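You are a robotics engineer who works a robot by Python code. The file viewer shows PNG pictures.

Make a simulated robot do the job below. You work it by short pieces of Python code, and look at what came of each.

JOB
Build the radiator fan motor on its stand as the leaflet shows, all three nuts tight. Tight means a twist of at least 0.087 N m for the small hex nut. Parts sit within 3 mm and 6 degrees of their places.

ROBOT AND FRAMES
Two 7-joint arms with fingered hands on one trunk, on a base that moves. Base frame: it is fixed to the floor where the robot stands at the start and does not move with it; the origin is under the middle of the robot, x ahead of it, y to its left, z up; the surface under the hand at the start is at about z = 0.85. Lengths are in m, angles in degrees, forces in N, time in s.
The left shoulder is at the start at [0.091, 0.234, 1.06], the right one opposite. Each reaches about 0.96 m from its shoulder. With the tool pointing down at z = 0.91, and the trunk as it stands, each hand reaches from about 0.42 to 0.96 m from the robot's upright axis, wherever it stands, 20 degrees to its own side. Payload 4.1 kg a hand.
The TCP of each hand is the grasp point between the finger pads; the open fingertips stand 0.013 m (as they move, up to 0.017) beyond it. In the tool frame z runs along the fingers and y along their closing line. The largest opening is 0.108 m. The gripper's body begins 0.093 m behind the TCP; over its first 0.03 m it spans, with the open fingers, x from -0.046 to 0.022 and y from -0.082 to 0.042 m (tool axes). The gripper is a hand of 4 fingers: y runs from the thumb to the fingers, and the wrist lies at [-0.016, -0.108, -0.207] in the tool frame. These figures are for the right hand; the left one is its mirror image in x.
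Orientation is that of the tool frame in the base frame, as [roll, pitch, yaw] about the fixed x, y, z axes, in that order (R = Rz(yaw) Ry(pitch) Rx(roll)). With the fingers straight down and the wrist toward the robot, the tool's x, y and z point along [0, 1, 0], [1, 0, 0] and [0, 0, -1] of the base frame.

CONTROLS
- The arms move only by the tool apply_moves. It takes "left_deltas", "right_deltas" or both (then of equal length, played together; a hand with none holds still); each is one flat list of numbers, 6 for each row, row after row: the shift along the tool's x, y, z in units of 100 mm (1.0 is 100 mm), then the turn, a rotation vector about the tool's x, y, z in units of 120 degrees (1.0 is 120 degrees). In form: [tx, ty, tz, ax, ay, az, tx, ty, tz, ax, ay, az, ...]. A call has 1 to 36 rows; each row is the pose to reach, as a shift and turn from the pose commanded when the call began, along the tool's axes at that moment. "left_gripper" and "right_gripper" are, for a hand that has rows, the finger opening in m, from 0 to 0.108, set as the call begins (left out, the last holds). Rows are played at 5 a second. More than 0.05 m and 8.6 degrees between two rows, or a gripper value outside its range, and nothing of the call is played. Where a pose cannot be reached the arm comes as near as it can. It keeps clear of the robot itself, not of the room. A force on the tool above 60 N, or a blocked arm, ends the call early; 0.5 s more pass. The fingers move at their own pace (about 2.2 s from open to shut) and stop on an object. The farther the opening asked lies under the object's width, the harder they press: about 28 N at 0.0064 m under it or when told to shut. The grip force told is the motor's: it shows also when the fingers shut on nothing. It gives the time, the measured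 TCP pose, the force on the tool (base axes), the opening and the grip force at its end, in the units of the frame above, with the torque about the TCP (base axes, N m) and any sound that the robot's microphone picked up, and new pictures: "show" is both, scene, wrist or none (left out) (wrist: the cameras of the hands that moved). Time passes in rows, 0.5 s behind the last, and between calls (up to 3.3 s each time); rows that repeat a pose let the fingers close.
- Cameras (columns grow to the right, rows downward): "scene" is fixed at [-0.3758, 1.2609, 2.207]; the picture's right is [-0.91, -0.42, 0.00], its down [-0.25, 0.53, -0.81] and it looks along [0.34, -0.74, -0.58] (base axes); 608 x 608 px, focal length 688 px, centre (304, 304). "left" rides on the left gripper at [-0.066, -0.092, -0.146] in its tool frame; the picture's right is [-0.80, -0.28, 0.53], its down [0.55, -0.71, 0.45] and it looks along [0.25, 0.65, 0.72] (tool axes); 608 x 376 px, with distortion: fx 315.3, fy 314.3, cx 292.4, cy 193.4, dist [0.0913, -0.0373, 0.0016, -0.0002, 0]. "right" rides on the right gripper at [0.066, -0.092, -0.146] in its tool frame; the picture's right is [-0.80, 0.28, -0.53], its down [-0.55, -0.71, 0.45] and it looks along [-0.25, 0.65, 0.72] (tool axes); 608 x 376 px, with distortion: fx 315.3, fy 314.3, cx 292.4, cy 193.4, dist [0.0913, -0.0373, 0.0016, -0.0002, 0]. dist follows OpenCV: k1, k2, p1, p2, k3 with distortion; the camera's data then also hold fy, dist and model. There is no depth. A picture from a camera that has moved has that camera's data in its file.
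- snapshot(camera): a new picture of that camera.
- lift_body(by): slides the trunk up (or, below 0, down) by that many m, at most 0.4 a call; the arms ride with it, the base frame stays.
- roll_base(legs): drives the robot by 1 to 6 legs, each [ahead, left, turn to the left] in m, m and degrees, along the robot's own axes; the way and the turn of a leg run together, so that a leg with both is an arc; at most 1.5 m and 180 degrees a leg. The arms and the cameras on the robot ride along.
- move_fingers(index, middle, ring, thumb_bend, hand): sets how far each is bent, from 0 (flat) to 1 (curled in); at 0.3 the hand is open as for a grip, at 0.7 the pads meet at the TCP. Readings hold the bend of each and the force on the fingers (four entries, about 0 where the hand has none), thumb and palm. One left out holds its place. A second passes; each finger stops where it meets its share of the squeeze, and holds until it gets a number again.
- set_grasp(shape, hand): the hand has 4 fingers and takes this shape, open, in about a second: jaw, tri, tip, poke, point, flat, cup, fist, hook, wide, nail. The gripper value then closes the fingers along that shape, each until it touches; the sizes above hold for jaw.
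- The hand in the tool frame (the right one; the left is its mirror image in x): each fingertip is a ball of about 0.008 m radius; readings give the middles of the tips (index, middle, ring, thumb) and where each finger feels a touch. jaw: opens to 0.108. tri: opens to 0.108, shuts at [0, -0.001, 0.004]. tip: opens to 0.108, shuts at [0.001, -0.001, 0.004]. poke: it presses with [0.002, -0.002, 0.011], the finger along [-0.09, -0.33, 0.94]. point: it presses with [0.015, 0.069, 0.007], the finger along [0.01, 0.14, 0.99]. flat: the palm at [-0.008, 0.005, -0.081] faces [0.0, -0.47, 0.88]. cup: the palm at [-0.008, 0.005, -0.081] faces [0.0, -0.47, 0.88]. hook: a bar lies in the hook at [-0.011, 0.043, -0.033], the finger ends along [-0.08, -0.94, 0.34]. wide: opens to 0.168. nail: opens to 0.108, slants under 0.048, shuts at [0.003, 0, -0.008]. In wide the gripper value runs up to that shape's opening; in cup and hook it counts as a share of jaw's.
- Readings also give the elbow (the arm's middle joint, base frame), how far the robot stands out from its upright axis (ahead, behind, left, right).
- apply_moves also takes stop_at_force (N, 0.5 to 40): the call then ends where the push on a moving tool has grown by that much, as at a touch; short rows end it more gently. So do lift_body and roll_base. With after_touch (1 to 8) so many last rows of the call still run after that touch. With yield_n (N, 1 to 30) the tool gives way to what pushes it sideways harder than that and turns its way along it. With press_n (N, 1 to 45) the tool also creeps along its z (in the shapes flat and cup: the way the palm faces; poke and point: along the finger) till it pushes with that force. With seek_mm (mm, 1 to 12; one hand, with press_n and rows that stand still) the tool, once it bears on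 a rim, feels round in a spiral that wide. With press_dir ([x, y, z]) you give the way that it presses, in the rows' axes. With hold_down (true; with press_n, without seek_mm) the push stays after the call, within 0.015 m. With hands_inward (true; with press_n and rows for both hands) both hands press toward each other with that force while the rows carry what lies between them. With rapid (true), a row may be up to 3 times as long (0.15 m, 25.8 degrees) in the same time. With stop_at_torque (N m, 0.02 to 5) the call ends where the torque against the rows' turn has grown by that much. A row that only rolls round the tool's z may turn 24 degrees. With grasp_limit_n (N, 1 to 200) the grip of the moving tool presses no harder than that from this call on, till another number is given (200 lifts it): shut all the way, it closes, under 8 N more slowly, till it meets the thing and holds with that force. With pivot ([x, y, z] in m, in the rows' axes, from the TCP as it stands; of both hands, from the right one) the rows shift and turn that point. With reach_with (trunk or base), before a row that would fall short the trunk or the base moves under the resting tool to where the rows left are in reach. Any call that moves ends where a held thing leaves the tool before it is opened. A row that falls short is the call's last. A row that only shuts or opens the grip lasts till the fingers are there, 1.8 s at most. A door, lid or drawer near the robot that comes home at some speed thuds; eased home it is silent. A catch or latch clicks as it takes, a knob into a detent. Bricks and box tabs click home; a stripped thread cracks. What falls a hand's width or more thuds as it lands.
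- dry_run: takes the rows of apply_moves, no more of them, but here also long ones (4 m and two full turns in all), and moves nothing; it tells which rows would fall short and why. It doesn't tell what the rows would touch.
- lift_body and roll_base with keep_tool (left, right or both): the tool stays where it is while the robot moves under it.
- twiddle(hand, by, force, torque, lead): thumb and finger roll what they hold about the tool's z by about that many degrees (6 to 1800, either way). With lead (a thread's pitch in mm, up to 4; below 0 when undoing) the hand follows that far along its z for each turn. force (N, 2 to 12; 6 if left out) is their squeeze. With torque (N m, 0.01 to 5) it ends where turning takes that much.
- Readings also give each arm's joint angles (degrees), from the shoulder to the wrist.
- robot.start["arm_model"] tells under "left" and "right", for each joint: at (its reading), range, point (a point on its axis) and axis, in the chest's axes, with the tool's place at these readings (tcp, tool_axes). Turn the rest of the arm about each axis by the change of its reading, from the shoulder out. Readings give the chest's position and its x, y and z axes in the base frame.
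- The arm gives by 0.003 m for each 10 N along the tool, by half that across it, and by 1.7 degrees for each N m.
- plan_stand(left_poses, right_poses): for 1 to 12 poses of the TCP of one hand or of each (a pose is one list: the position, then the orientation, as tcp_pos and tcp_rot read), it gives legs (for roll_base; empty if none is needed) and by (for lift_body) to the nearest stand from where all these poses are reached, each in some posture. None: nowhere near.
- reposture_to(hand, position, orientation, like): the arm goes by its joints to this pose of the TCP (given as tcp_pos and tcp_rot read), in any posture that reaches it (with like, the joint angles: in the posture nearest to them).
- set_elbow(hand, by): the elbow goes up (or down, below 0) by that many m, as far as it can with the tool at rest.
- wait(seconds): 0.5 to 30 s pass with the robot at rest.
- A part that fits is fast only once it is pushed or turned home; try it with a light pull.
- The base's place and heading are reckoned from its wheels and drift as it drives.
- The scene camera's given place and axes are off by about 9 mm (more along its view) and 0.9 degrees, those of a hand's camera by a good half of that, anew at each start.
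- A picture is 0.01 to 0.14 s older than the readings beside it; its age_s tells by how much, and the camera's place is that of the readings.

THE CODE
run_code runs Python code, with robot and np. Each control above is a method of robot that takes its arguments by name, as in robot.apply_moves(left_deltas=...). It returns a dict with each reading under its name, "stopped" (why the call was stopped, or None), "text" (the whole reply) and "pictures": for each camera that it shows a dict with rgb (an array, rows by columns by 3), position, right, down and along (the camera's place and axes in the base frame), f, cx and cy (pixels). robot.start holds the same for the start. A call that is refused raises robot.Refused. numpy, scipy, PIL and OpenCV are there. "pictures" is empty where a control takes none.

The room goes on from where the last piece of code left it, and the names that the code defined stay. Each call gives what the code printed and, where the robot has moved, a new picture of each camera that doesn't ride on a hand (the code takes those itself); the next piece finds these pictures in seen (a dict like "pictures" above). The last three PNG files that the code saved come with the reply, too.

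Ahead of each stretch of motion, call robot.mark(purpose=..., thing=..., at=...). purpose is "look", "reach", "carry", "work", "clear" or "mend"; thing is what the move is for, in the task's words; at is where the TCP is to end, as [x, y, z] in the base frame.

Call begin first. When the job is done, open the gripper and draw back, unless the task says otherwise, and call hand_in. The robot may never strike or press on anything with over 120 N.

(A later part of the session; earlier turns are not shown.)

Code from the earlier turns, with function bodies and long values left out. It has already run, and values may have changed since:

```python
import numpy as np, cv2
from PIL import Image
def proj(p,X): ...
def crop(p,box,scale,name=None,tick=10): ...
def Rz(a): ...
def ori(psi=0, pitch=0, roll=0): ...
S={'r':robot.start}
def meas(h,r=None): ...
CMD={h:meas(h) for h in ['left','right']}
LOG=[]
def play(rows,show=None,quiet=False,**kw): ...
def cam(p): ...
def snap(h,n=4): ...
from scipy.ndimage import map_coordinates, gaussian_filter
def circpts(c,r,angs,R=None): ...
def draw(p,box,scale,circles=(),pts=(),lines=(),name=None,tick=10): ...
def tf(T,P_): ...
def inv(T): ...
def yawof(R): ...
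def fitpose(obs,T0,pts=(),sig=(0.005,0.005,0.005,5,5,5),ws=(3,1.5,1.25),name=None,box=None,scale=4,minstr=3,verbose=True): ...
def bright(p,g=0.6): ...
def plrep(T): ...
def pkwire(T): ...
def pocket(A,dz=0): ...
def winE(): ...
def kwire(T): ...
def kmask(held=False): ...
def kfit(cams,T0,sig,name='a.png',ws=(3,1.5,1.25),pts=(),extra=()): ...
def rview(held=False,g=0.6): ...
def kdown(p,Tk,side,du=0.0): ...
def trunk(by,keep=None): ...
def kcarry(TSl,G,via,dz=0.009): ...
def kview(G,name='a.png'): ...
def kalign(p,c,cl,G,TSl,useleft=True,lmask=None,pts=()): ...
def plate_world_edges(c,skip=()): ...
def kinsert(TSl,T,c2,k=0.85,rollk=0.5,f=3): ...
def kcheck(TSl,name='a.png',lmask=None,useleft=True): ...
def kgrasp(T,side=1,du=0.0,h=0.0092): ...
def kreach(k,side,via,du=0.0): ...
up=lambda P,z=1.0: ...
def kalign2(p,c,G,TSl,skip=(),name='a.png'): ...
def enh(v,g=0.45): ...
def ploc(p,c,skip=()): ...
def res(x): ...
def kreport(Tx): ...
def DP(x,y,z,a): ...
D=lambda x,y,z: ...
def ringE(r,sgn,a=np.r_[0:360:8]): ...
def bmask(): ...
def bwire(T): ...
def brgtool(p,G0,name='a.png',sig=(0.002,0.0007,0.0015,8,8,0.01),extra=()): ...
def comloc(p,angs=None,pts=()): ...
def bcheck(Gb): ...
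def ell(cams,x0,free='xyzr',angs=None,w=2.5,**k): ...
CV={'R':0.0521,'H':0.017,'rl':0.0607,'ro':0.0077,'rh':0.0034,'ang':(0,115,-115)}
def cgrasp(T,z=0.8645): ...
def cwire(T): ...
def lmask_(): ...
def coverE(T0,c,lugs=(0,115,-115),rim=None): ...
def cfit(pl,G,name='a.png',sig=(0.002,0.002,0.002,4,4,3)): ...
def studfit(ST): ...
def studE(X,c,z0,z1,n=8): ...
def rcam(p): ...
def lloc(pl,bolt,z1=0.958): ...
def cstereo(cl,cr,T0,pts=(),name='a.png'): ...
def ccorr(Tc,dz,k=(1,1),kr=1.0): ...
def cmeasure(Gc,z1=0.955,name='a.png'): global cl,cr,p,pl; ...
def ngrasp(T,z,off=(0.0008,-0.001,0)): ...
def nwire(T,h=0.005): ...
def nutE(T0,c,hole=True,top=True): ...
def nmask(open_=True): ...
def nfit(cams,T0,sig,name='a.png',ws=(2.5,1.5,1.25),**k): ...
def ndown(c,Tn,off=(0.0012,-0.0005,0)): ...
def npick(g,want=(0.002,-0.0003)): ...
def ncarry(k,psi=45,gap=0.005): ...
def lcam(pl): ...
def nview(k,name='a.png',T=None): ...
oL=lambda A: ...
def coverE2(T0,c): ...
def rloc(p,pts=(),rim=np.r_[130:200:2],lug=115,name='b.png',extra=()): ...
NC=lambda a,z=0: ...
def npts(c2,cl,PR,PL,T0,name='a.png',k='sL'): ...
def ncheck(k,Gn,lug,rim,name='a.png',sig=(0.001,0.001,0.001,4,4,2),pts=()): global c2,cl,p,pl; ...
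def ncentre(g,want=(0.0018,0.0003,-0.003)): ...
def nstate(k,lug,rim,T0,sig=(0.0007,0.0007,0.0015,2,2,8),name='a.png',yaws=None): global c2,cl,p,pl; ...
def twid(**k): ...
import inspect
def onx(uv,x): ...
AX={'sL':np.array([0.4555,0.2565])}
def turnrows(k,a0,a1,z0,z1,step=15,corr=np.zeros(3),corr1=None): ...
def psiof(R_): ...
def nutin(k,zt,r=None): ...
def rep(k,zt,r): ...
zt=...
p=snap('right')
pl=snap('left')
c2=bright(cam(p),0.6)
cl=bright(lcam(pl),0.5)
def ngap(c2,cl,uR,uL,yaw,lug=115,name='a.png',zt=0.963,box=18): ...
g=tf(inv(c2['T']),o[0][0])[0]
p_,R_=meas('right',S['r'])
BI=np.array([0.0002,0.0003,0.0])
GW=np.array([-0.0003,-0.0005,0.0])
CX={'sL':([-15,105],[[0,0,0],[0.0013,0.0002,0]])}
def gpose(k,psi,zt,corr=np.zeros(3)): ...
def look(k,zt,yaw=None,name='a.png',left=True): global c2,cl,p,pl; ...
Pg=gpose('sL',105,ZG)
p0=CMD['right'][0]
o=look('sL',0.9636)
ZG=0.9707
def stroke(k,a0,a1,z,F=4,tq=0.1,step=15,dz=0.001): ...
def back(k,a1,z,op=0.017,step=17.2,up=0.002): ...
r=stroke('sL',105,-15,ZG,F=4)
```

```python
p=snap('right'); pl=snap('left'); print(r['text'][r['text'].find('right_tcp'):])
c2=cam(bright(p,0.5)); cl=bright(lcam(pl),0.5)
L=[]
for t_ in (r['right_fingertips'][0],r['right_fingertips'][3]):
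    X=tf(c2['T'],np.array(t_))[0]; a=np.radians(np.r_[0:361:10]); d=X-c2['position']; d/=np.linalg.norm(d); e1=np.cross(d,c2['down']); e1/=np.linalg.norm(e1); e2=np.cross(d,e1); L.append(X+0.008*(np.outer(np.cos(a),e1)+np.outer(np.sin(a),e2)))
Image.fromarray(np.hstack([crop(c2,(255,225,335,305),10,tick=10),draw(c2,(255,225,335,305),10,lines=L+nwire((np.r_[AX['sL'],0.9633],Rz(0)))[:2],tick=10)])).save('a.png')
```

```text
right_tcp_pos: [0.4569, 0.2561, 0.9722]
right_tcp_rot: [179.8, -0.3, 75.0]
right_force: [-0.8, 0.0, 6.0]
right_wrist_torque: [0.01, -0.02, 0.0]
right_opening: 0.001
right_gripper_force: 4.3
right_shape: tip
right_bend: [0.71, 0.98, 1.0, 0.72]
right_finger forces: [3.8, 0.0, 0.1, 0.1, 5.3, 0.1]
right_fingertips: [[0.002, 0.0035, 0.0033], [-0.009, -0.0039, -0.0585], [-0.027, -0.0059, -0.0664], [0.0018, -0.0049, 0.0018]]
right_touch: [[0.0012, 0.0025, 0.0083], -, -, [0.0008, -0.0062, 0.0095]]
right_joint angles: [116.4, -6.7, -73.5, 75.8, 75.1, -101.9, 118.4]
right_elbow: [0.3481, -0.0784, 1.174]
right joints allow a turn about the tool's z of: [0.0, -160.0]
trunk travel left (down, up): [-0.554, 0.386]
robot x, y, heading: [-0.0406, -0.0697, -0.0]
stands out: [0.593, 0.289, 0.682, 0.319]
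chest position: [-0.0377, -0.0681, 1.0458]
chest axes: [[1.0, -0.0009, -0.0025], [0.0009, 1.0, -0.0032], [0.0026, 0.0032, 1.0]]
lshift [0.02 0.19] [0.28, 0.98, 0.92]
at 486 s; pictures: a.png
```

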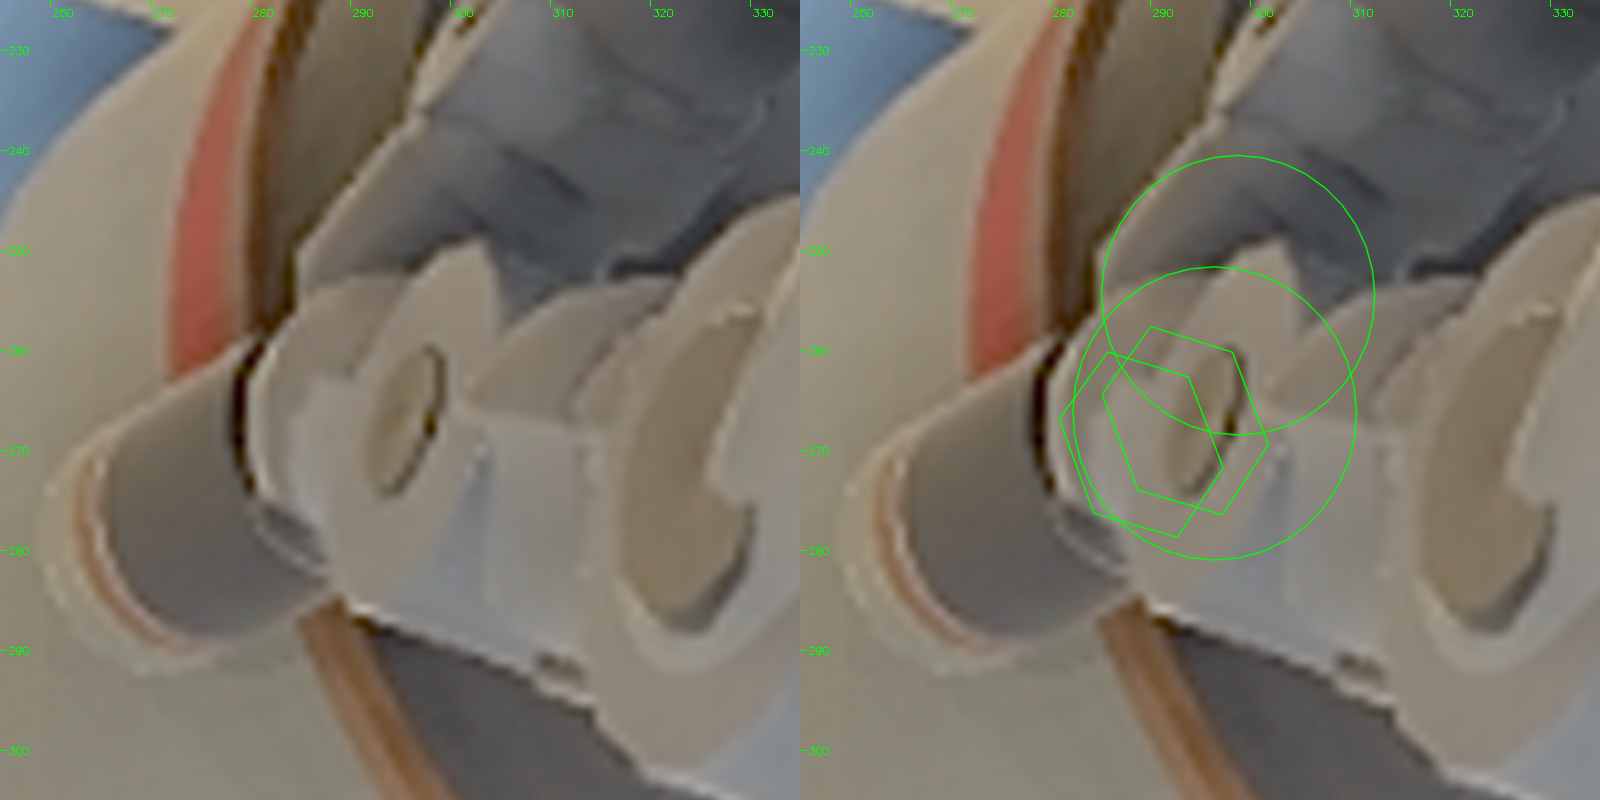

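```python
r=back('sL',105,0.9712)
o=look('sL',0.9633)
for q in LOG:
    if isinstance(q,dict) and q.get('right_shape')=='tip' and q.get('right_opening',1)<0.012: print(q['time_s'],q['right_opening'],q['right_gripper_force'],q['right_finger forces'],q['right_fingertips'][0],q['right_fingertips'][3],q.get('right_touch'))
for q in LOG:
    if isinstance(q,dict) and q.get('left_shape')=='tip' and q.get('left_opening',1)<0.012: print('L',q['time_s'],q['left_opening'],q['left_gripper_force'],q['left_finger forces'],q['left_fingertips'][0],q['left_fingertips'][3],q.get('left_touch'))
```

```text
t 490.1 stop None psi 105.2 nut in tool [-1.7 -0.9  8.9] F [0.0, -0.1, -0.2] T [0.02, 0.0, 0.01] open 0.018 gf 0.0 ff [0.0, 0.1] touch [None, None] tips [[0.0005, 0.0161, 0.0048], [-0.0001, -0.0169, 0.0033]]
lshift [0.1  0.23] [0.98, 0.44, 0.49]
nut [0.4544 0.2557 0.9633] yaw 57.9 in tool [-1.1 -0.5  8.7] score 737
nut [0.4546 0.256  0.9633] yaw 56.9 in tool [-1.3 -0.3  8.7] score 607
114.1 0.0096 8.0 [7.0, 0.1, 0.0, 0.0, 4.8, 0.0] [0.0015, 0.0084, 0.003] [0.0008, -0.0107, 0.0014] [[-0.0014, 0.0081, 0.0101], None, None, [-0.0021, -0.0135, 0.0108]]
129.2 0.0 7.8 [0.0, 0.0, 0.0, 0.0, 0.0, 0.0] [0.0016, 0.0012, 0.0046] [0.0016, -0.0097, 0.004] None
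130.9 0.0 7.8 [11.1, 0.0, 0.1, 0.0, 0.0, 0.1] [0.0019, 0.0027, 0.0052] [0.0016, -0.0097, 0.004] [[0.0038, 0.0041, 0.0106], None, None, None]
137.4 0.0029 15.0 [11.1, 0.0, 0.0, 0.0, 11.2, 0.0] [0.0022, 0.0064, 0.0035] [0.0016, -0.0089, 0.0035] [[0.0023, 0.0023, 0.0045], None, None, [0.0014, -0.0027, 0.0035]]
141.9 0.0023 15.3 [13.6, 0.0, 0.0, 0.1, 13.6, 0.0] [0.0022, 0.0064, 0.0035] [0.0016, -0.0089, 0.0035] [[0.0019, 0.0023, 0.0039], None, None, [0.0008, -0.0019, 0.0026]]
144.2 0.0023 14.9 [15.6, 0.0, 0.0, 0.0, 13.4, 0.0] [0.0022, 0.0064, 0.0035] [0.0016, -0.0089, 0.0035] [[0.0016, 0.0019, 0.0041], None, None, [0.001, -0.0023, 0.0041]]
151.9 0.0036 15.0 [13.4, 0.1, 0.1, 0.0, 13.3, 0.1] [0.0018, 0.0047, 0.0045] [0.0014, -0.0093, 0.0019] [[0.002, -0.0007, 0.0033], None, None, [0.0011, -0.004, 0.0029]]
153.0 0.0027 15.4 [13.2, 0.0, 0.0, 0.0, 13.1, 0.0] [0.0018, 0.0047, 0.0045] [0.0014, -0.0093, 0.0019] [[0.0015, 0.0008, 0.0042], None, None, [0.0014, -0.0037, 0.0033]]
156.9 0.0029 14.9 [13.7, 0.1, 0.1, 0.0, 13.7, 0.0] [0.0018, 0.0047, 0.0045] [0.0014, -0.0093, 0.0019] [[0.0021, 0.0011, 0.0042], None, None, [0.0013, -0.0033, 0.0034]]
159.4 0.0019 15.3 [13.4, 0.0, 0.1, 0.1, 14.4, 0.0] [0.0018, 0.0047, 0.0045] [0.0008, -0.01, 0.0026] [[0.0014, 0.0016, 0.0043], None, None, [0.0002, -0.0046, 0.002]]
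166.4 0.0012 14.7 [12.0, 0.0, 0.0, 0.0, 12.0, 0.0] [0.0035, 0.0054, 0.0044] [0.0011, -0.0095, 0.0032] [[0.0027, 0.0015, 0.0041], None, None, [0.0014, -0.0021, 0.0031]]
173.1 0.0 14.7 [14.0, 0.0, 0.1, 0.0, 14.1, 0.1] [0.0014, 0.0057, 0.0042] [0.0011, -0.0095, 0.0032] [[0.0002, 0.0025, 0.0045], None, None, [0.0018, -0.0031, 0.0037]]
174.7 0.0001 15.4 [13.7, 0.0, 0.0, 0.1, 13.9, 0.1] [0.0014, 0.0057, 0.0042] [0.0011, -0.0095, 0.0032] [[0.001, 0.0019, 0.0034], None, None, [0.0009, -0.0029, 0.0034]]
176.2 0.0001 15.0 [15.9, 0.1, 0.0, 0.0, 13.9, 0.0] [0.0014, 0.0057, 0.0042] [0.0009, -0.008, 0.0031] [[0.0013, 0.0013, 0.0033], None, None, [0.0004, -0.0037, 0.0027]]
177.9 0.0117 0.1 [0.1, 0.0, 0.0, 0.1, 0.0, 0.0] [0.001, 0.0145, 0.0042] [0.0001, -0.0147, 0.0029] None
184.4 0.0029 16.1 [15.4, 0.0, 0.1, 0.0, 15.3, 0.1] [0.002, 0.0083, 0.0039] [0.0013, -0.007, 0.003] [[0.0032, 0.0034, 0.0043], None, None, [0.0003, -0.0014, 0.003]]
185.5 0.0027 17.2 [15.2, 0.2, 0.0, 0.0, 15.1, 0.0] [0.002, 0.0083, 0.0039] [0.0013, -0.007, 0.003] [[0.0015, 0.0032, 0.0042], None, None, [0.0011, 0.0, 0.0029]]
189.8 0.0017 17.3 [15.8, 0.0, 0.0, 0.0, 14.8, 0.2] [0.001, 0.0079, 0.0033] [0.0013, -0.007, 0.003] [[0.0013, 0.0043, 0.0025], None, None, [0.0006, -0.0009, 0.0029]]
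192.1 0.0022 16.7 [16.0, 0.0, 0.0, 0.0, 17.0, 0.0] [0.0019, 0.0081, 0.0041] [0.0013, -0.007, 0.003] [[0.0019, 0.0035, 0.0031], None, None, [0.0005, -0.002, 0.0051]]
254.9 0.0041 6.5 [1.8, 0.1, 0.0, 0.0, 5.9, 0.0] [0.0017, 0.0121, 0.0047] [-0.0002, -0.0133, 0.0038] [[0.0015, 0.006, 0.0049], None, None, [0.0024, -0.0135, 0.0111]]
256.2 0.0076 9.1 [8.1, 0.0, 0.0, 0.0, 8.1, 0.0] [0.001, 0.011, 0.0037] [0.0002, -0.0122, 0.0023] [[0.0015, 0.0062, 0.0042], None, None, [0.0009, -0.0063, 0.0029]]
263.5 0.009 9.0 [7.9, 0.1, 0.1, 0.0, 7.8, 0.0] [0.001, 0.011, 0.0037] [0.0002, -0.0125, 0.0032] [[0.001, 0.0063, 0.0041], None, None, [0.0011, -0.0055, 0.0033]]
265.4 0.0074 9.2 [7.4, 0.0, 0.1, 0.0, 7.7, 0.0] [0.0011, 0.0086, 0.0026] [0.0013, -0.011, 0.0032] [[0.0003, 0.0061, 0.0035], None, None, [0.001, -0.0065, 0.0031]]
272.6 0.0076 0.1 [0.2, 0.1, 0.0, 0.0, 6.7, 0.0] [0.0009, 0.0135, 0.0047] [0.0002, -0.0147, 0.0039] [None, None, None, [0.0042, -0.0191, 0.0129]]
273.9 0.0037 8.9 [9.6, 0.0, 0.0, 0.0, 9.6, 0.0] [0.0017, 0.0105, 0.0047] [-0.0006, -0.0118, 0.0034] [[0.0012, 0.0059, 0.0054], None, None, [0.0014, -0.0056, 0.0032]]
277.6 0.0031 9.3 [9.7, 0.1, 0.0, 0.1, 9.7, 0.1] [0.0017, 0.0105, 0.0047] [-0.0006, -0.0118, 0.0034] [[0.0017, 0.0058, 0.0054], None, None, [0.0011, -0.0068, 0.0034]]
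278.3 0.0025 9.2 [9.4, 0.0, 0.0, 0.0, 9.4, 0.1] [0.002, 0.0106, 0.0048] [0.0002, -0.0125, 0.0041] [[0.0017, 0.0055, 0.0043], None, None, [0.0011, -0.0066, 0.004]]
279.6 0.0028 9.0 [9.1, 0.0, 0.0, 0.0, 10.3, 0.0] [0.0012, 0.0085, 0.0044] [0.0008, -0.0114, 0.0028] [[0.001, 0.0049, 0.0037], None, None, [0.0017, -0.0076, 0.0052]]
280.3 0.0029 8.8 [9.2, 0.0, 0.1, 0.1, 11.1, 0.1] [0.0012, 0.0085, 0.0044] [0.0008, -0.0114, 0.0028] [[0.0015, 0.0045, 0.0034], None, None, [0.0012, -0.0072, 0.0056]]
281.8 0.0028 8.8 [7.6, 0.0, 0.0, 0.0, 8.7, 0.0] [0.0013, 0.007, 0.0033] [0.0004, -0.0086, 0.0022] [[0.0017, 0.0062, 0.0045], None, None, [0.0011, -0.0068, 0.0039]]
282.7 0.0032 9.0 [8.0, 0.0, 0.0, 0.0, 8.8, 0.0] [0.0013, 0.007, 0.0033] [0.0004, -0.0086, 0.0022] [[0.0011, 0.0057, 0.0045], None, None, [0.0015, -0.0053, 0.0042]]
283.9 0.0033 9.0 [8.2, 0.0, 0.1, 0.0, 10.4, 0.0] [0.0019, 0.0079, 0.0037] [0.0004, -0.0086, 0.0022] [[0.001, 0.0059, 0.0044], None, None, [0.0012, -0.0064, 0.0044]]
294.0 0.0038 8.2 [7.2, 0.1, 0.0, 0.1, 12.6, 0.0] [0.0007, 0.0101, 0.0049] [0.0002, -0.0137, 0.0043] [[0.0007, 0.004, 0.0056], None, None, [0.0022, -0.0122, 0.0086]]
295.3 0.0038 8.0 [9.0, 0.0, 0.0, 0.1, 9.0, 0.0] [0.0007, 0.0101, 0.0049] [-0.0001, -0.0131, 0.0041] [[0.0016, 0.0052, 0.0052], None, None, [-0.0006, -0.007, 0.0034]]
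301.4 0.0033 8.2 [9.1, 0.0, 0.0, 0.1, 9.1, 0.0] [0.0007, 0.0101, 0.0049] [-0.0001, -0.0131, 0.0041] [[0.0013, 0.0048, 0.0045], None, None, [-0.0001, -0.0074, 0.0033]]
302.8 0.0038 8.4 [7.9, 0.0, 0.0, 0.0, 7.9, 0.0] [0.0011, 0.0084, 0.0049] [0.0012, -0.0114, 0.003] [[0.0012, 0.0046, 0.004], None, None, [0.0006, -0.0068, 0.004]]
304.1 0.0043 7.8 [7.6, 0.0, 0.1, 0.2, 8.0, 0.1] [0.0011, 0.0084, 0.0049] [0.0011, -0.0129, 0.0029] [[0.001, 0.0049, 0.0047], None, None, [0.001, -0.007, 0.0042]]
305.2 0.0036 8.4 [7.0, 0.0, 0.0, 0.1, 7.1, 0.0] [0.0023, 0.0076, 0.0037] [0.0003, -0.0101, 0.0029] [[0.0014, 0.0053, 0.0042], None, None, [0.0007, -0.007, 0.0033]]
314.9 0.0095 7.7 [6.9, 0.1, 0.0, 0.0, 7.9, 0.0] [0.0014, 0.012, 0.0044] [0.0004, -0.0122, 0.0027] [[0.0009, 0.0069, 0.0047], None, None, [0.0005, -0.0072, 0.0052]]
316.2 0.0099 8.1 [6.6, 0.0, 0.0, 0.1, 6.5, 0.0] [0.0014, 0.012, 0.0044] [-0.0001, -0.012, 0.003] [[0.0011, 0.0065, 0.0037], None, None, [0.0016, -0.006, 0.0042]]
321.1 0.0096 8.2 [7.0, 0.0, 0.1, 0.0, 6.9, 0.0] [0.0014, 0.012, 0.0044] [0.0003, -0.0111, 0.003] [[0.0007, 0.0066, 0.004], None, None, [0.002, -0.0045, 0.0039]]
322.9 0.0087 7.2 [6.1, 0.1, 0.0, 0.1, 6.1, 0.0] [0.0025, 0.009, 0.003] [0.001, -0.0082, 0.0022] [[0.0014, 0.0071, 0.0049], None, None, [0.0014, -0.006, 0.0029]]
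324.1 0.0083 7.9 [5.5, 0.0, 0.0, 0.0, 5.4, 0.1] [0.0007, 0.009, 0.0031] [0.001, -0.0082, 0.0022] [[0.0011, 0.0069, 0.003], None, None, [0.0013, -0.0052, 0.002]]
325.3 0.0094 8.1 [5.6, 0.1, 0.1, 0.1, 5.3, 0.0] [0.0007, 0.009, 0.0031] [0.001, -0.0082, 0.0022] [[0.0009, 0.008, 0.0031], None, None, [0.0022, -0.0049, 0.0023]]
486.1 0.001 4.3 [3.8, 0.0, 0.1, 0.1, 5.3, 0.1] [0.002, 0.0035, 0.0033] [0.0018, -0.0049, 0.0018] [[0.0012, 0.0025, 0.0083], None, None, [0.0008, -0.0062, 0.0095]]
at 490 s; pictures: scene, a.png
```

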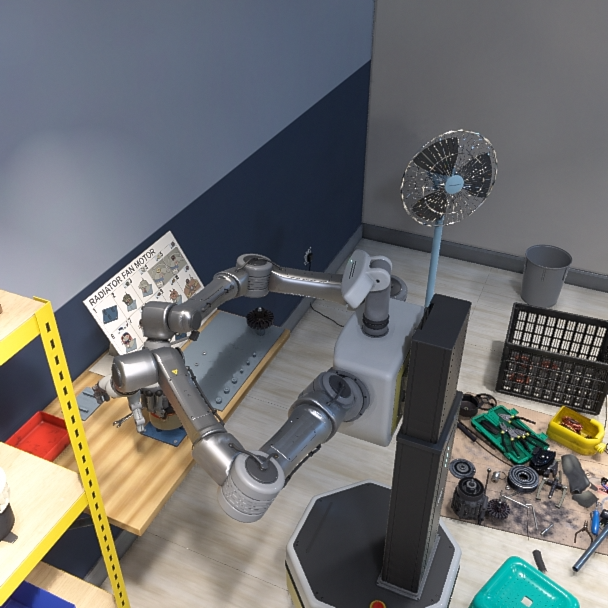

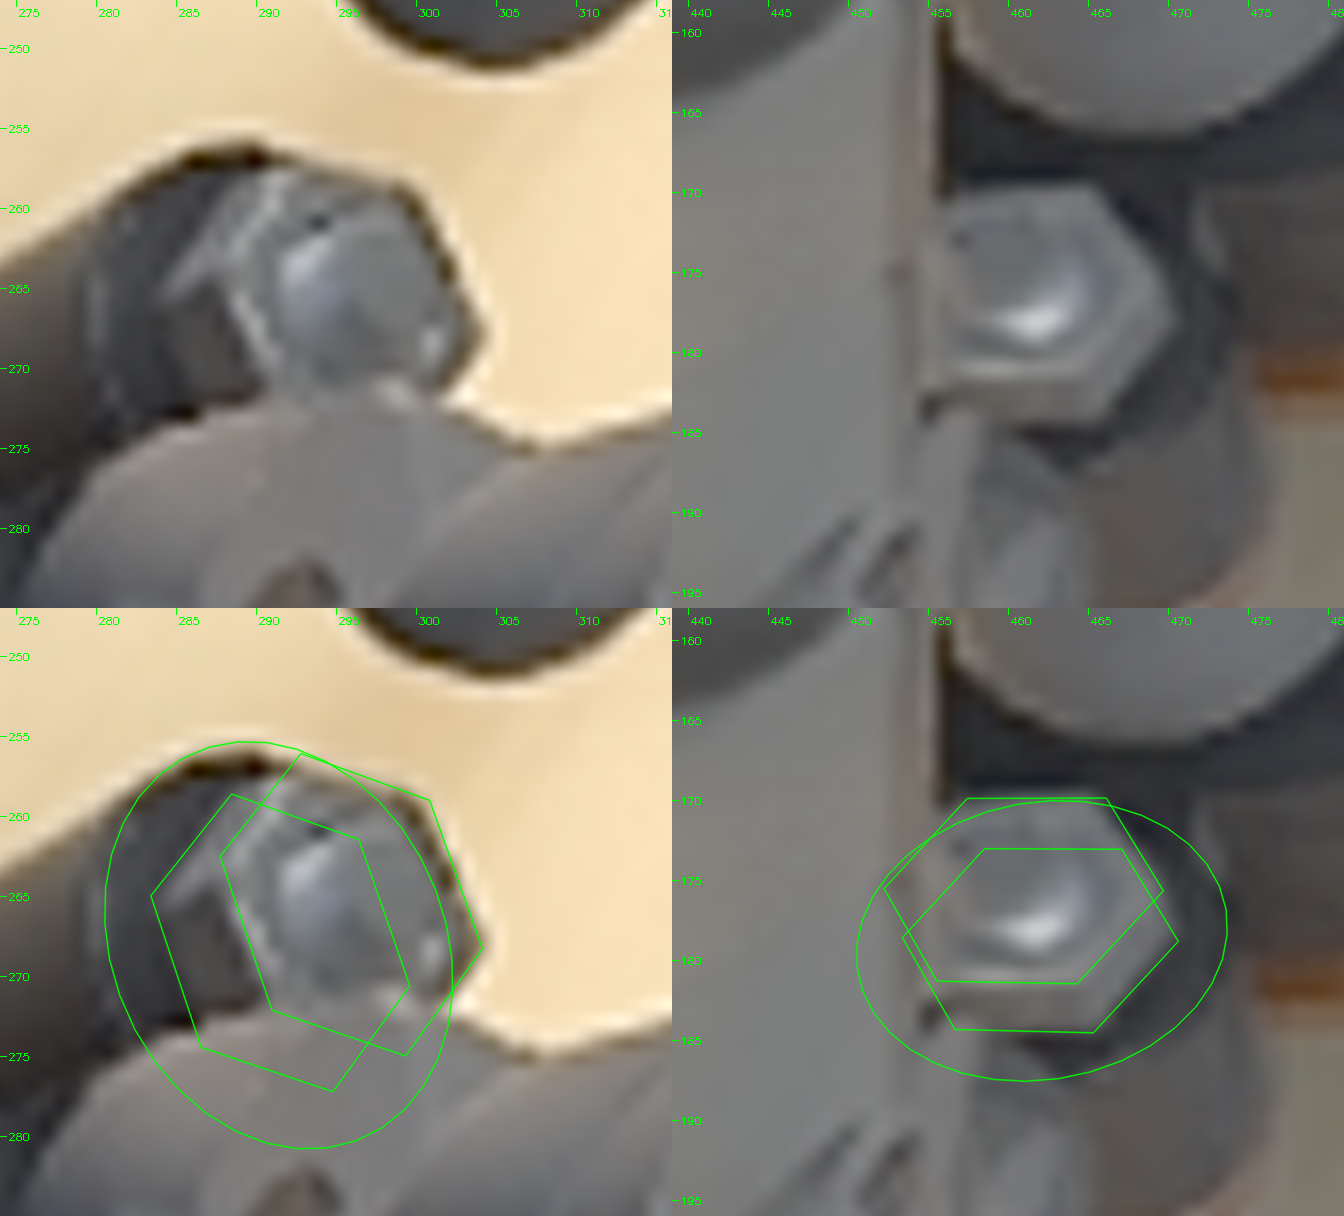

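```python
AX['sL']=np.array([0.4546,0.2559]); CX['sL']=([-15,105],[[0,0,0],[0.0005,0,0]]); GW=np.array([0.0005,-0.0005,0.0]); ZD=0.9676
ps=turnrows('sL',105,47,0.9725,0.9725,step=15)+[gpose('sL',47,0.970),gpose('sL',47,0.9683),gpose('sL',47,ZD)]
r=play({'right':ps},quiet=True,right_gripper=0.0145); rep('sL',0.9633,r)
o=look('sL',0.9633)
```

```text
t 492.2 stop None psi 47.1 nut in tool [ 1.8 -0.8  6.3] F [-5.1, -3.1, 22.7] T [-0.11, 0.55, -0.19] open 0.0135 gf 0.0 ff [0.0, 0.1] touch [None, None] tips [[0.0006, 0.0145, 0.0051], [0.0, -0.0158, 0.0036]]
lshift [-0.3   0.31] [0.92, 0.71, 0.97]
nut [0.4554 0.2556 0.9633] yaw 7.3 in tool [ 1.3 -0.5  7. ] score 760
nut [0.4548 0.2567 0.9633] yaw 5.9 in tool [ 2.4 -0.1  7. ] score 889
at 493 s; pictures: scene, a.png
```

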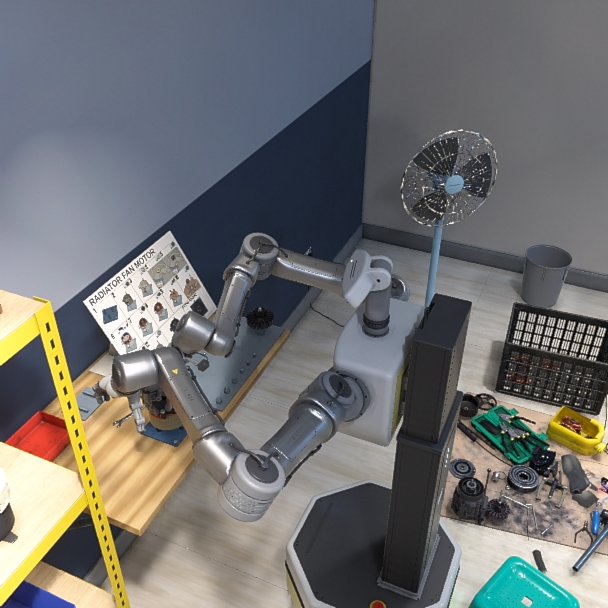

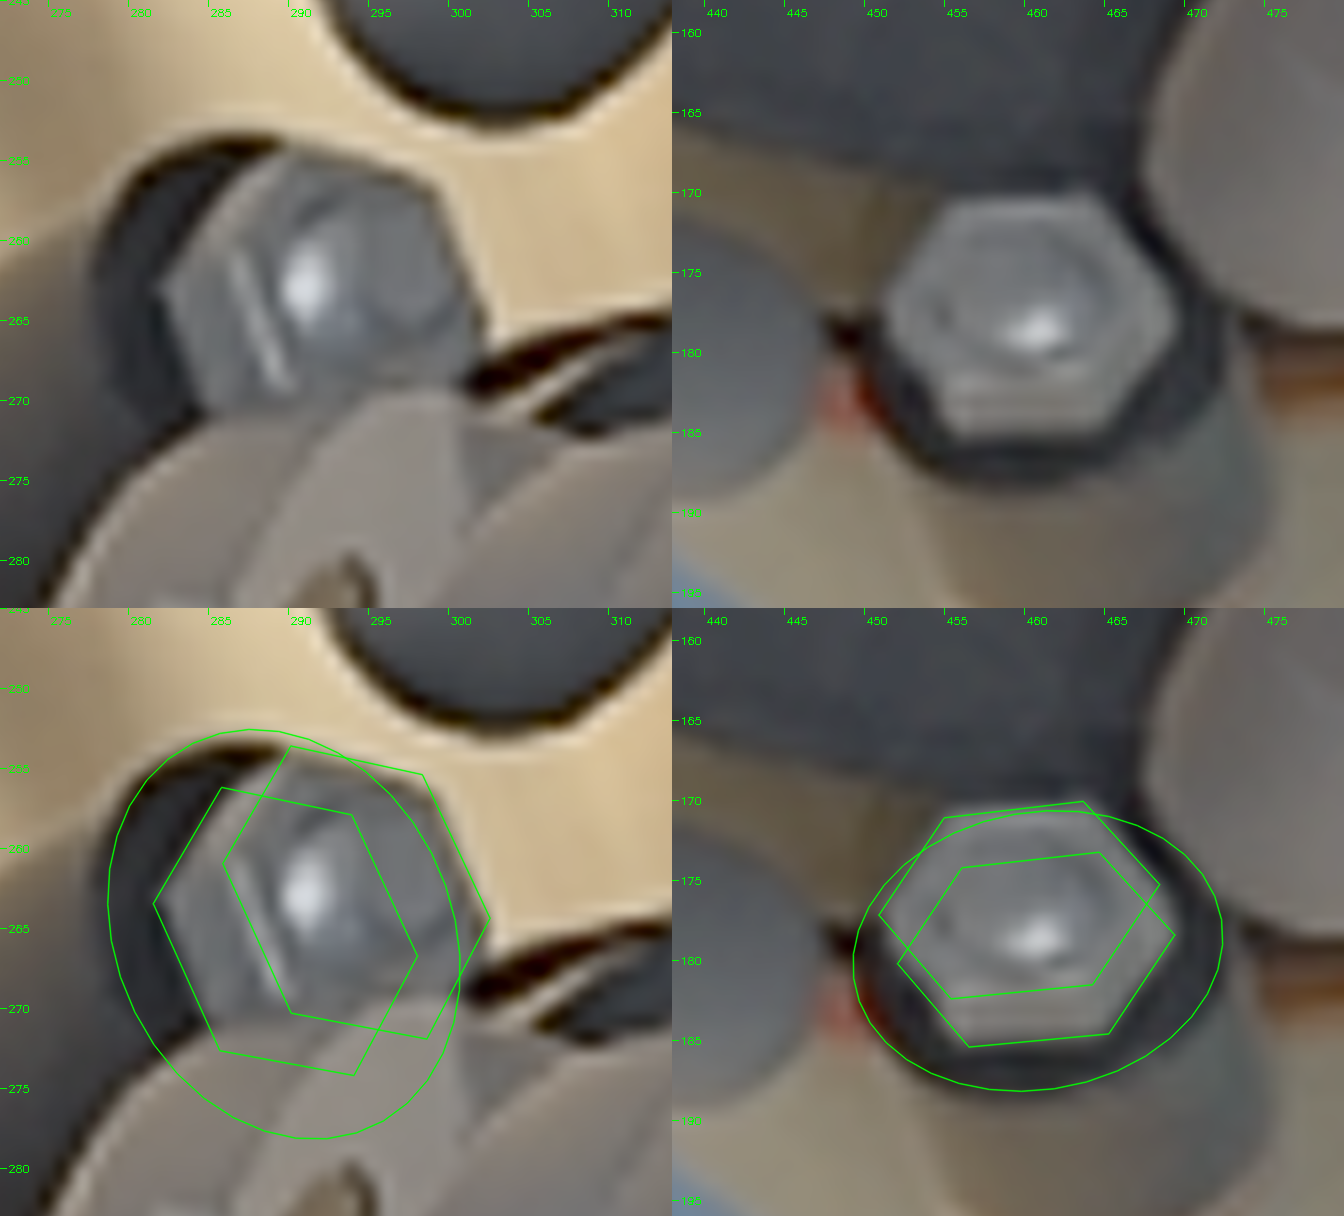

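```python
print(r['text'])
r2=robot.snapshot(camera='left'); print(r2['text'])
Image.fromarray(np.hstack([bright(p,0.6)['rgb'],bright(pl,0.5)['rgb']]).astype(np.uint8)).resize((1824,564),Image.BICUBIC).save('b.png')
```

```text
time_s: 492.2
left_tcp_pos: [0.461, 0.3721, 1.0622]
left_tcp_rot: [-179.8, 0.0, 67.6]
left_force: [0.4, 0.9, -0.2]
left_wrist_torque: [-0.03, 0.0, -0.02]
left_opening: 0.1232
left_gripper_force: 0.1
left_shape: wide
left_bend: [0.23, 0.25, 0.24, 0.03]
left_finger forces: [0.0, 0.0, 0.0, 0.0, 0.0, 0.0]
left_fingertips: [[-0.0091, 0.0706, 0.0003], [0.01, 0.072, -0.0024], [0.0278, 0.0715, -0.0056], [0.0097, -0.0715, -0.0037]]
left_joint angles: [123.0, 112.5, -100.5, 123.0, 107.5, -65.0, 12.5]
left_elbow: [0.0459, 0.5269, 1.1847]
right_tcp_pos: [0.4563, 0.255, 0.9696]
right_tcp_rot: [-179.8, -0.2, 137.1]
right_force: [-5.1, -3.1, 22.7]
right_wrist_torque: [-0.11, 0.55, -0.19]
right_opening: 0.0135
right_gripper_force: 0.0
right_shape: tip
right_bend: [0.64, 0.93, 0.95, 0.64]
right_finger forces: [0.0, 0.0, 0.1, 0.0, 0.1, 0.0]
right_fingertips: [[0.0006, 0.0145, 0.0051], [-0.0083, -0.0043, -0.0512], [-0.0273, -0.0076, -0.0604], [0.0, -0.0158, 0.0036]]
right_joint angles: [111.9, 9.5, -78.5, 93.3, 73.2, -62.6, 69.1]
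right_elbow: [0.3947, -0.1805, 1.1906]
right joints allow a turn about the tool's z of: [50.0, -90.0]
trunk travel left (down, up): [-0.553, 0.387]
robot x, y, heading: [-0.0406, -0.0697, 0.1]
stands out: [0.593, 0.289, 0.681, 0.311]
chest position: [-0.038, -0.069, 1.0464]
chest axes: [[1.0, -0.0008, -0.0025], [0.0008, 1.0, -0.0024], [0.0025, 0.0024, 1.0]]
taken
at 494 s; pictures: b.png
```

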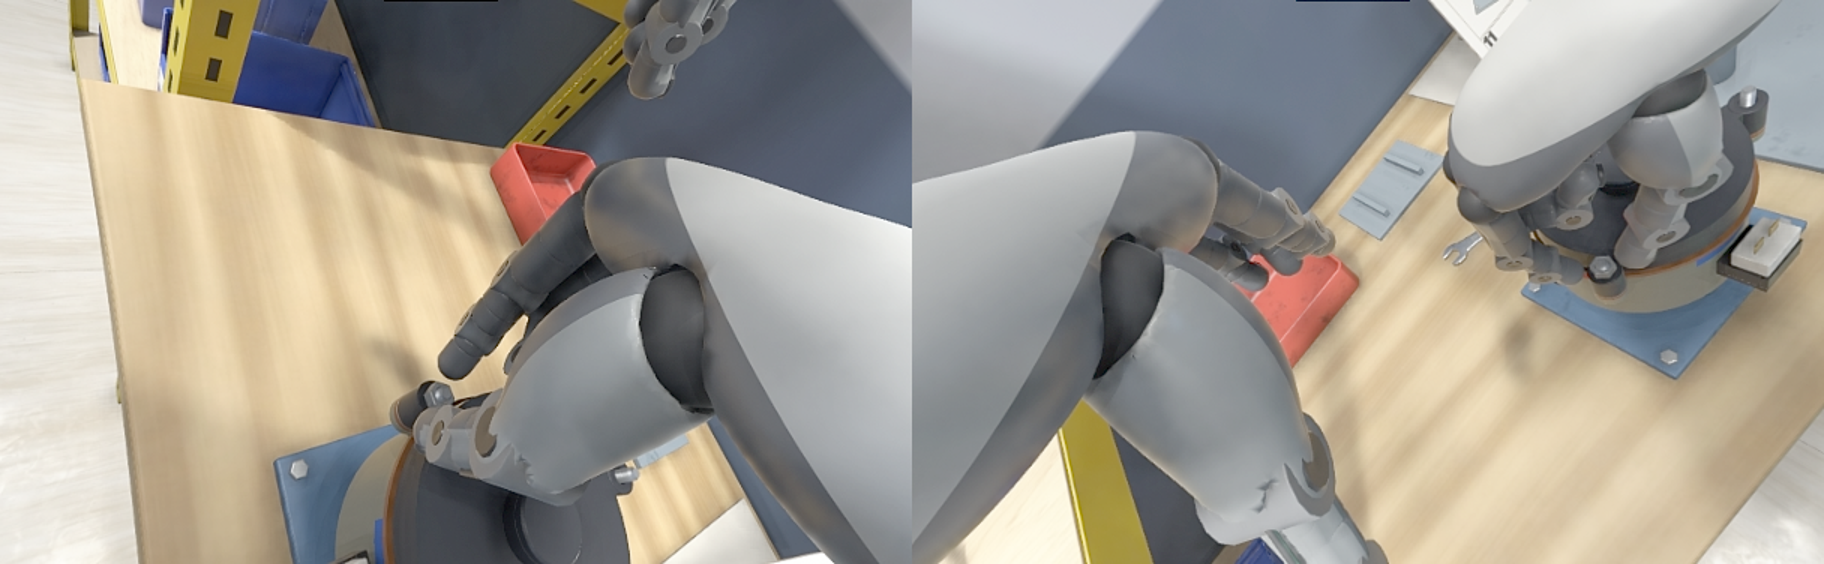

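```python
robot.mark(purpose='mend',thing='first nut',at=[0.456,0.257,0.961])
ps=[gpose('sL',47,0.974),gpose('sL',53,0.981),gpose('sL',63,0.986),gpose('sL',73,0.987)]
r=play({'right':ps},quiet=True); rep('sL',0.9633,r)
r=robot.set_grasp(shape='nail',hand='right'); S['r']=r; LOG.append(r)
GW=np.array([0.0020,0.0003,0.0]); CX['sL']=([-15,105],[[0.0005,0,0],[0.0008,0,0]]); AX['sL']=np.array([0.4548,0.2561]); zt=0.9634; DEP=0.0023
ps=[gpose('sL',a,z) for a,z in ((75,0.9868),(78,0.986),(82,0.985),(86,0.9835),(90,0.981),(94,0.978),(98,0.974),(101,0.970),(103.5,0.966),(105,0.963),(105,zt-DEP))]
r=play({'right':ps},quiet=True,right_gripper=0.016); rep('sL',zt,r)
src=inspect.getsource(look).replace("((tips[0],(0,0.35,-0.93)),(tips[3],(0,-0.55,-0.83)))","((tips[0],(0,0.75,-0.66)),(tips[3],(0,-0.9,-0.3)))")
exec(src); LOOKSRC=src
o=look('sL',zt)
```

```text
Traceback (most recent call last):
  File "code291", line 3, in <module>
    r=play({'right':ps},quiet=True); rep('sL',0.9633,r)
  File "code12", line 25, in play
    r=robot.apply_moves(**a,**kw); S['r']=r
Refused: row 3 steps farther than a row can; nothing moved
at 494 s; pictures: scene
```

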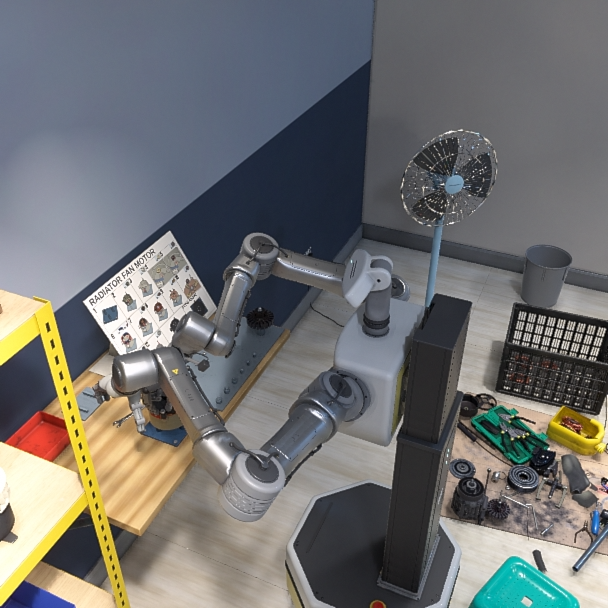

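```python
ps=[gpose('sL',47,0.974),gpose('sL',53,0.981),gpose('sL',61,0.986),gpose('sL',69,0.987)]
r=play({'right':ps},quiet=True); rep('sL',0.9633,r)
r=robot.set_grasp(shape='nail',hand='right'); S['r']=r; LOG.append(r)
GW=np.array([0.0020,0.0003,0.0]); CX['sL']=([-15,105],[[0.0005,0,0],[0.0008,0,0]]); AX['sL']=np.array([0.4548,0.2561]); zt=0.9634; DEP=0.0023
ps=[gpose('sL',a,z) for a,z in ((72,0.9868),(76,0.986),(81,0.985),(86,0.9835),(90,0.981),(94,0.978),(98,0.974),(101,0.970),(103.5,0.966),(105,0.963),(105,zt-DEP))]
r=play({'right':ps},quiet=True,right_gripper=0.016); rep('sL',zt,r)
src=inspect.getsource(look).replace("((tips[0],(0,0.35,-0.93)),(tips[3],(0,-0.55,-0.83)))","((tips[0],(0,0.75,-0.66)),(tips[3],(0,-0.9,-0.3)))")
exec(src); LOOKSRC=src
o=look('sL',zt)
```

```text
t 495.8 stop None psi 69.4 nut in tool [ 3.1 -2.7 23.5] F [-0.6, -0.8, 0.2] T [0.0, 0.02, 0.01] open 0.014 gf 0.0 ff [0.0, 0.0] touch [None, None] tips [[0.0006, 0.0145, 0.0051], [0.0, -0.0158, 0.0036]]
t 499.4 stop None psi 105.1 nut in tool [ 2.4  0.8 -2.1] F [-0.1, 0.1, 0.3] T [0.03, 0.01, -0.02] open 0.0167 gf 0.0 ff [0.1, 0.0] touch [None, None] tips [[0.0021, 0.0162, -0.0075], [0.0011, -0.0173, -0.0096]]
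lshift [-0.29  0.45] [0.95, 0, 0.48]
nut [0.4539 0.2564 0.9634] yaw 3.1 in tool [ 2.5  1.2 -1.6] score 879
nut [0.4546 0.2565 0.9634] yaw 6.5 in tool [ 1.8  1.1 -1.6] score 655
at 499 s; pictures: scene, a.png
```

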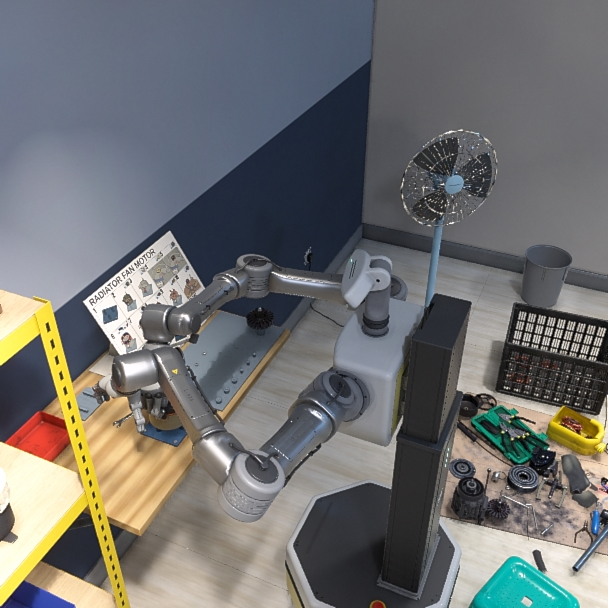

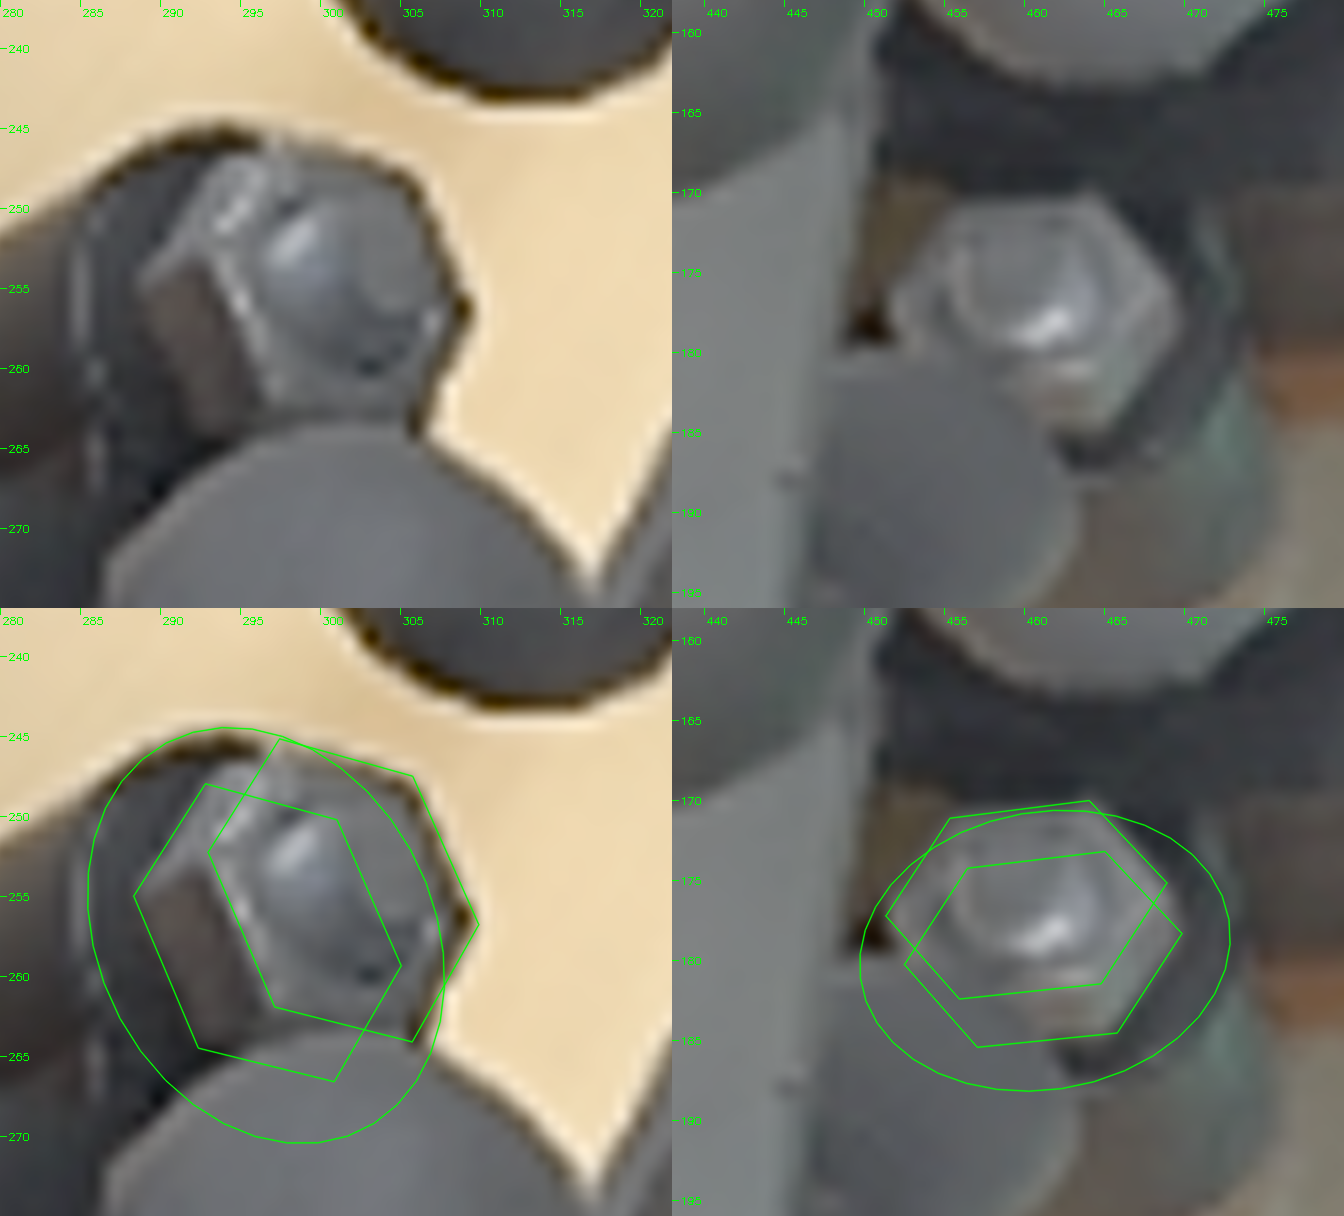

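```python
robot.mark(purpose='work',thing='first nut',at=[0.456,0.257,0.961])
r=play({'right':[CMD['right']]},quiet=True,right_gripper=0.0,grasp_limit_n=6); rep('sL',zt,r)
def tgap(r): return (r['right_fingertips'][0][1]-r['right_fingertips'][3][1])*1000
print(tgap(r))
if tgap(r)>17.5:
    r=play({'right':turnrows('sL',105,-15,zt-DEP,zt-DEP-0.0008,step=15)},quiet=True,stop_at_torque=0.1); rep('sL',zt-0.0003,r); print(tgap(r))
```

```text
t 500.9 stop None psi 105.1 nut in tool [ 2.3  0.8 -1.2] F [-0.4, 1.9, 1.4] T [0.04, -0.02, 0.0] open 0.0028 gf 4.0 ff [4.4, 3.0] touch [[0.0022, 0.0063, -0.0011], [0.0036, -0.0054, -0.0012]] tips [[0.0025, 0.0101, -0.0068], [0.0017, -0.0104, -0.0097]]
20.499999999999996
t 503.5 stop None psi -14.9 nut in tool [ 1.2 -0.4 -0.5] F [1.7, -1.7, 7.4] T [0.06, -0.03, 0.02] open 0.0014 gf 6.1 ff [9.0, 5.6] touch [[0.0034, 0.0019, -0.0021], [0.0027, -0.004, -0.0024]] tips [[0.0033, 0.0058, -0.0096], [0.0021, -0.0076, -0.0088]]
13.399999999999999
at 504 s; pictures: scene
```

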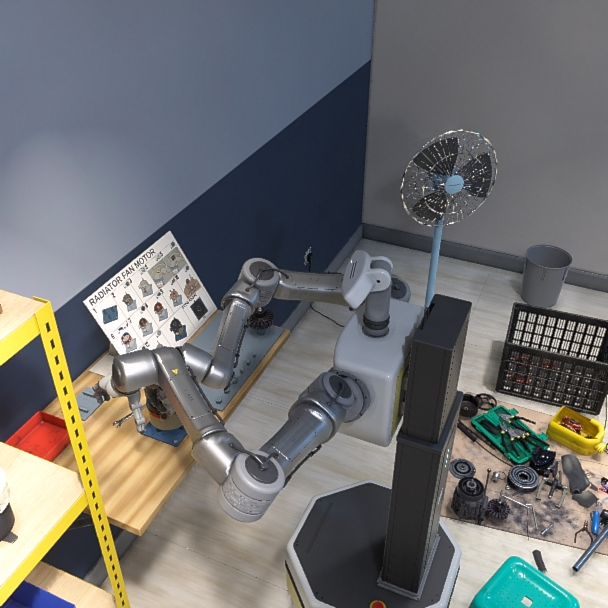

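```python
r=back('sL',105,zt-0.003,op=0.016,up=0.001)
o=look('sL',zt-0.0002)
Image.fromarray(np.hstack([crop(c2,(281,238,317,274),22,tick=5),crop(cl,(444,162,480,198),22,tick=5)])).save('b.png')
```

```text
t 507.8 stop None psi 105.2 nut in tool [ 1.8  1.2 -2.5] F [-0.1, -0.2, 0.7] T [0.02, 0.01, -0.02] open 0.0168 gf 0.1 ff [0.0, 0.0] touch [None, None] tips [[0.0021, 0.015, -0.0082], [0.0011, -0.0159, -0.0093]]
lshift [-0.34  0.53] [0.95, 0, 0.54]
nut [0.4542 0.2559 0.9632] yaw 51.7 in tool [ 2.5  1.1 -2.5] score 829
nut [0.4549 0.2566 0.9632] yaw 40.1 in tool [ 1.7  1.6 -2.5] score 656
at 508 s; pictures: scene, a.png, b.png
```

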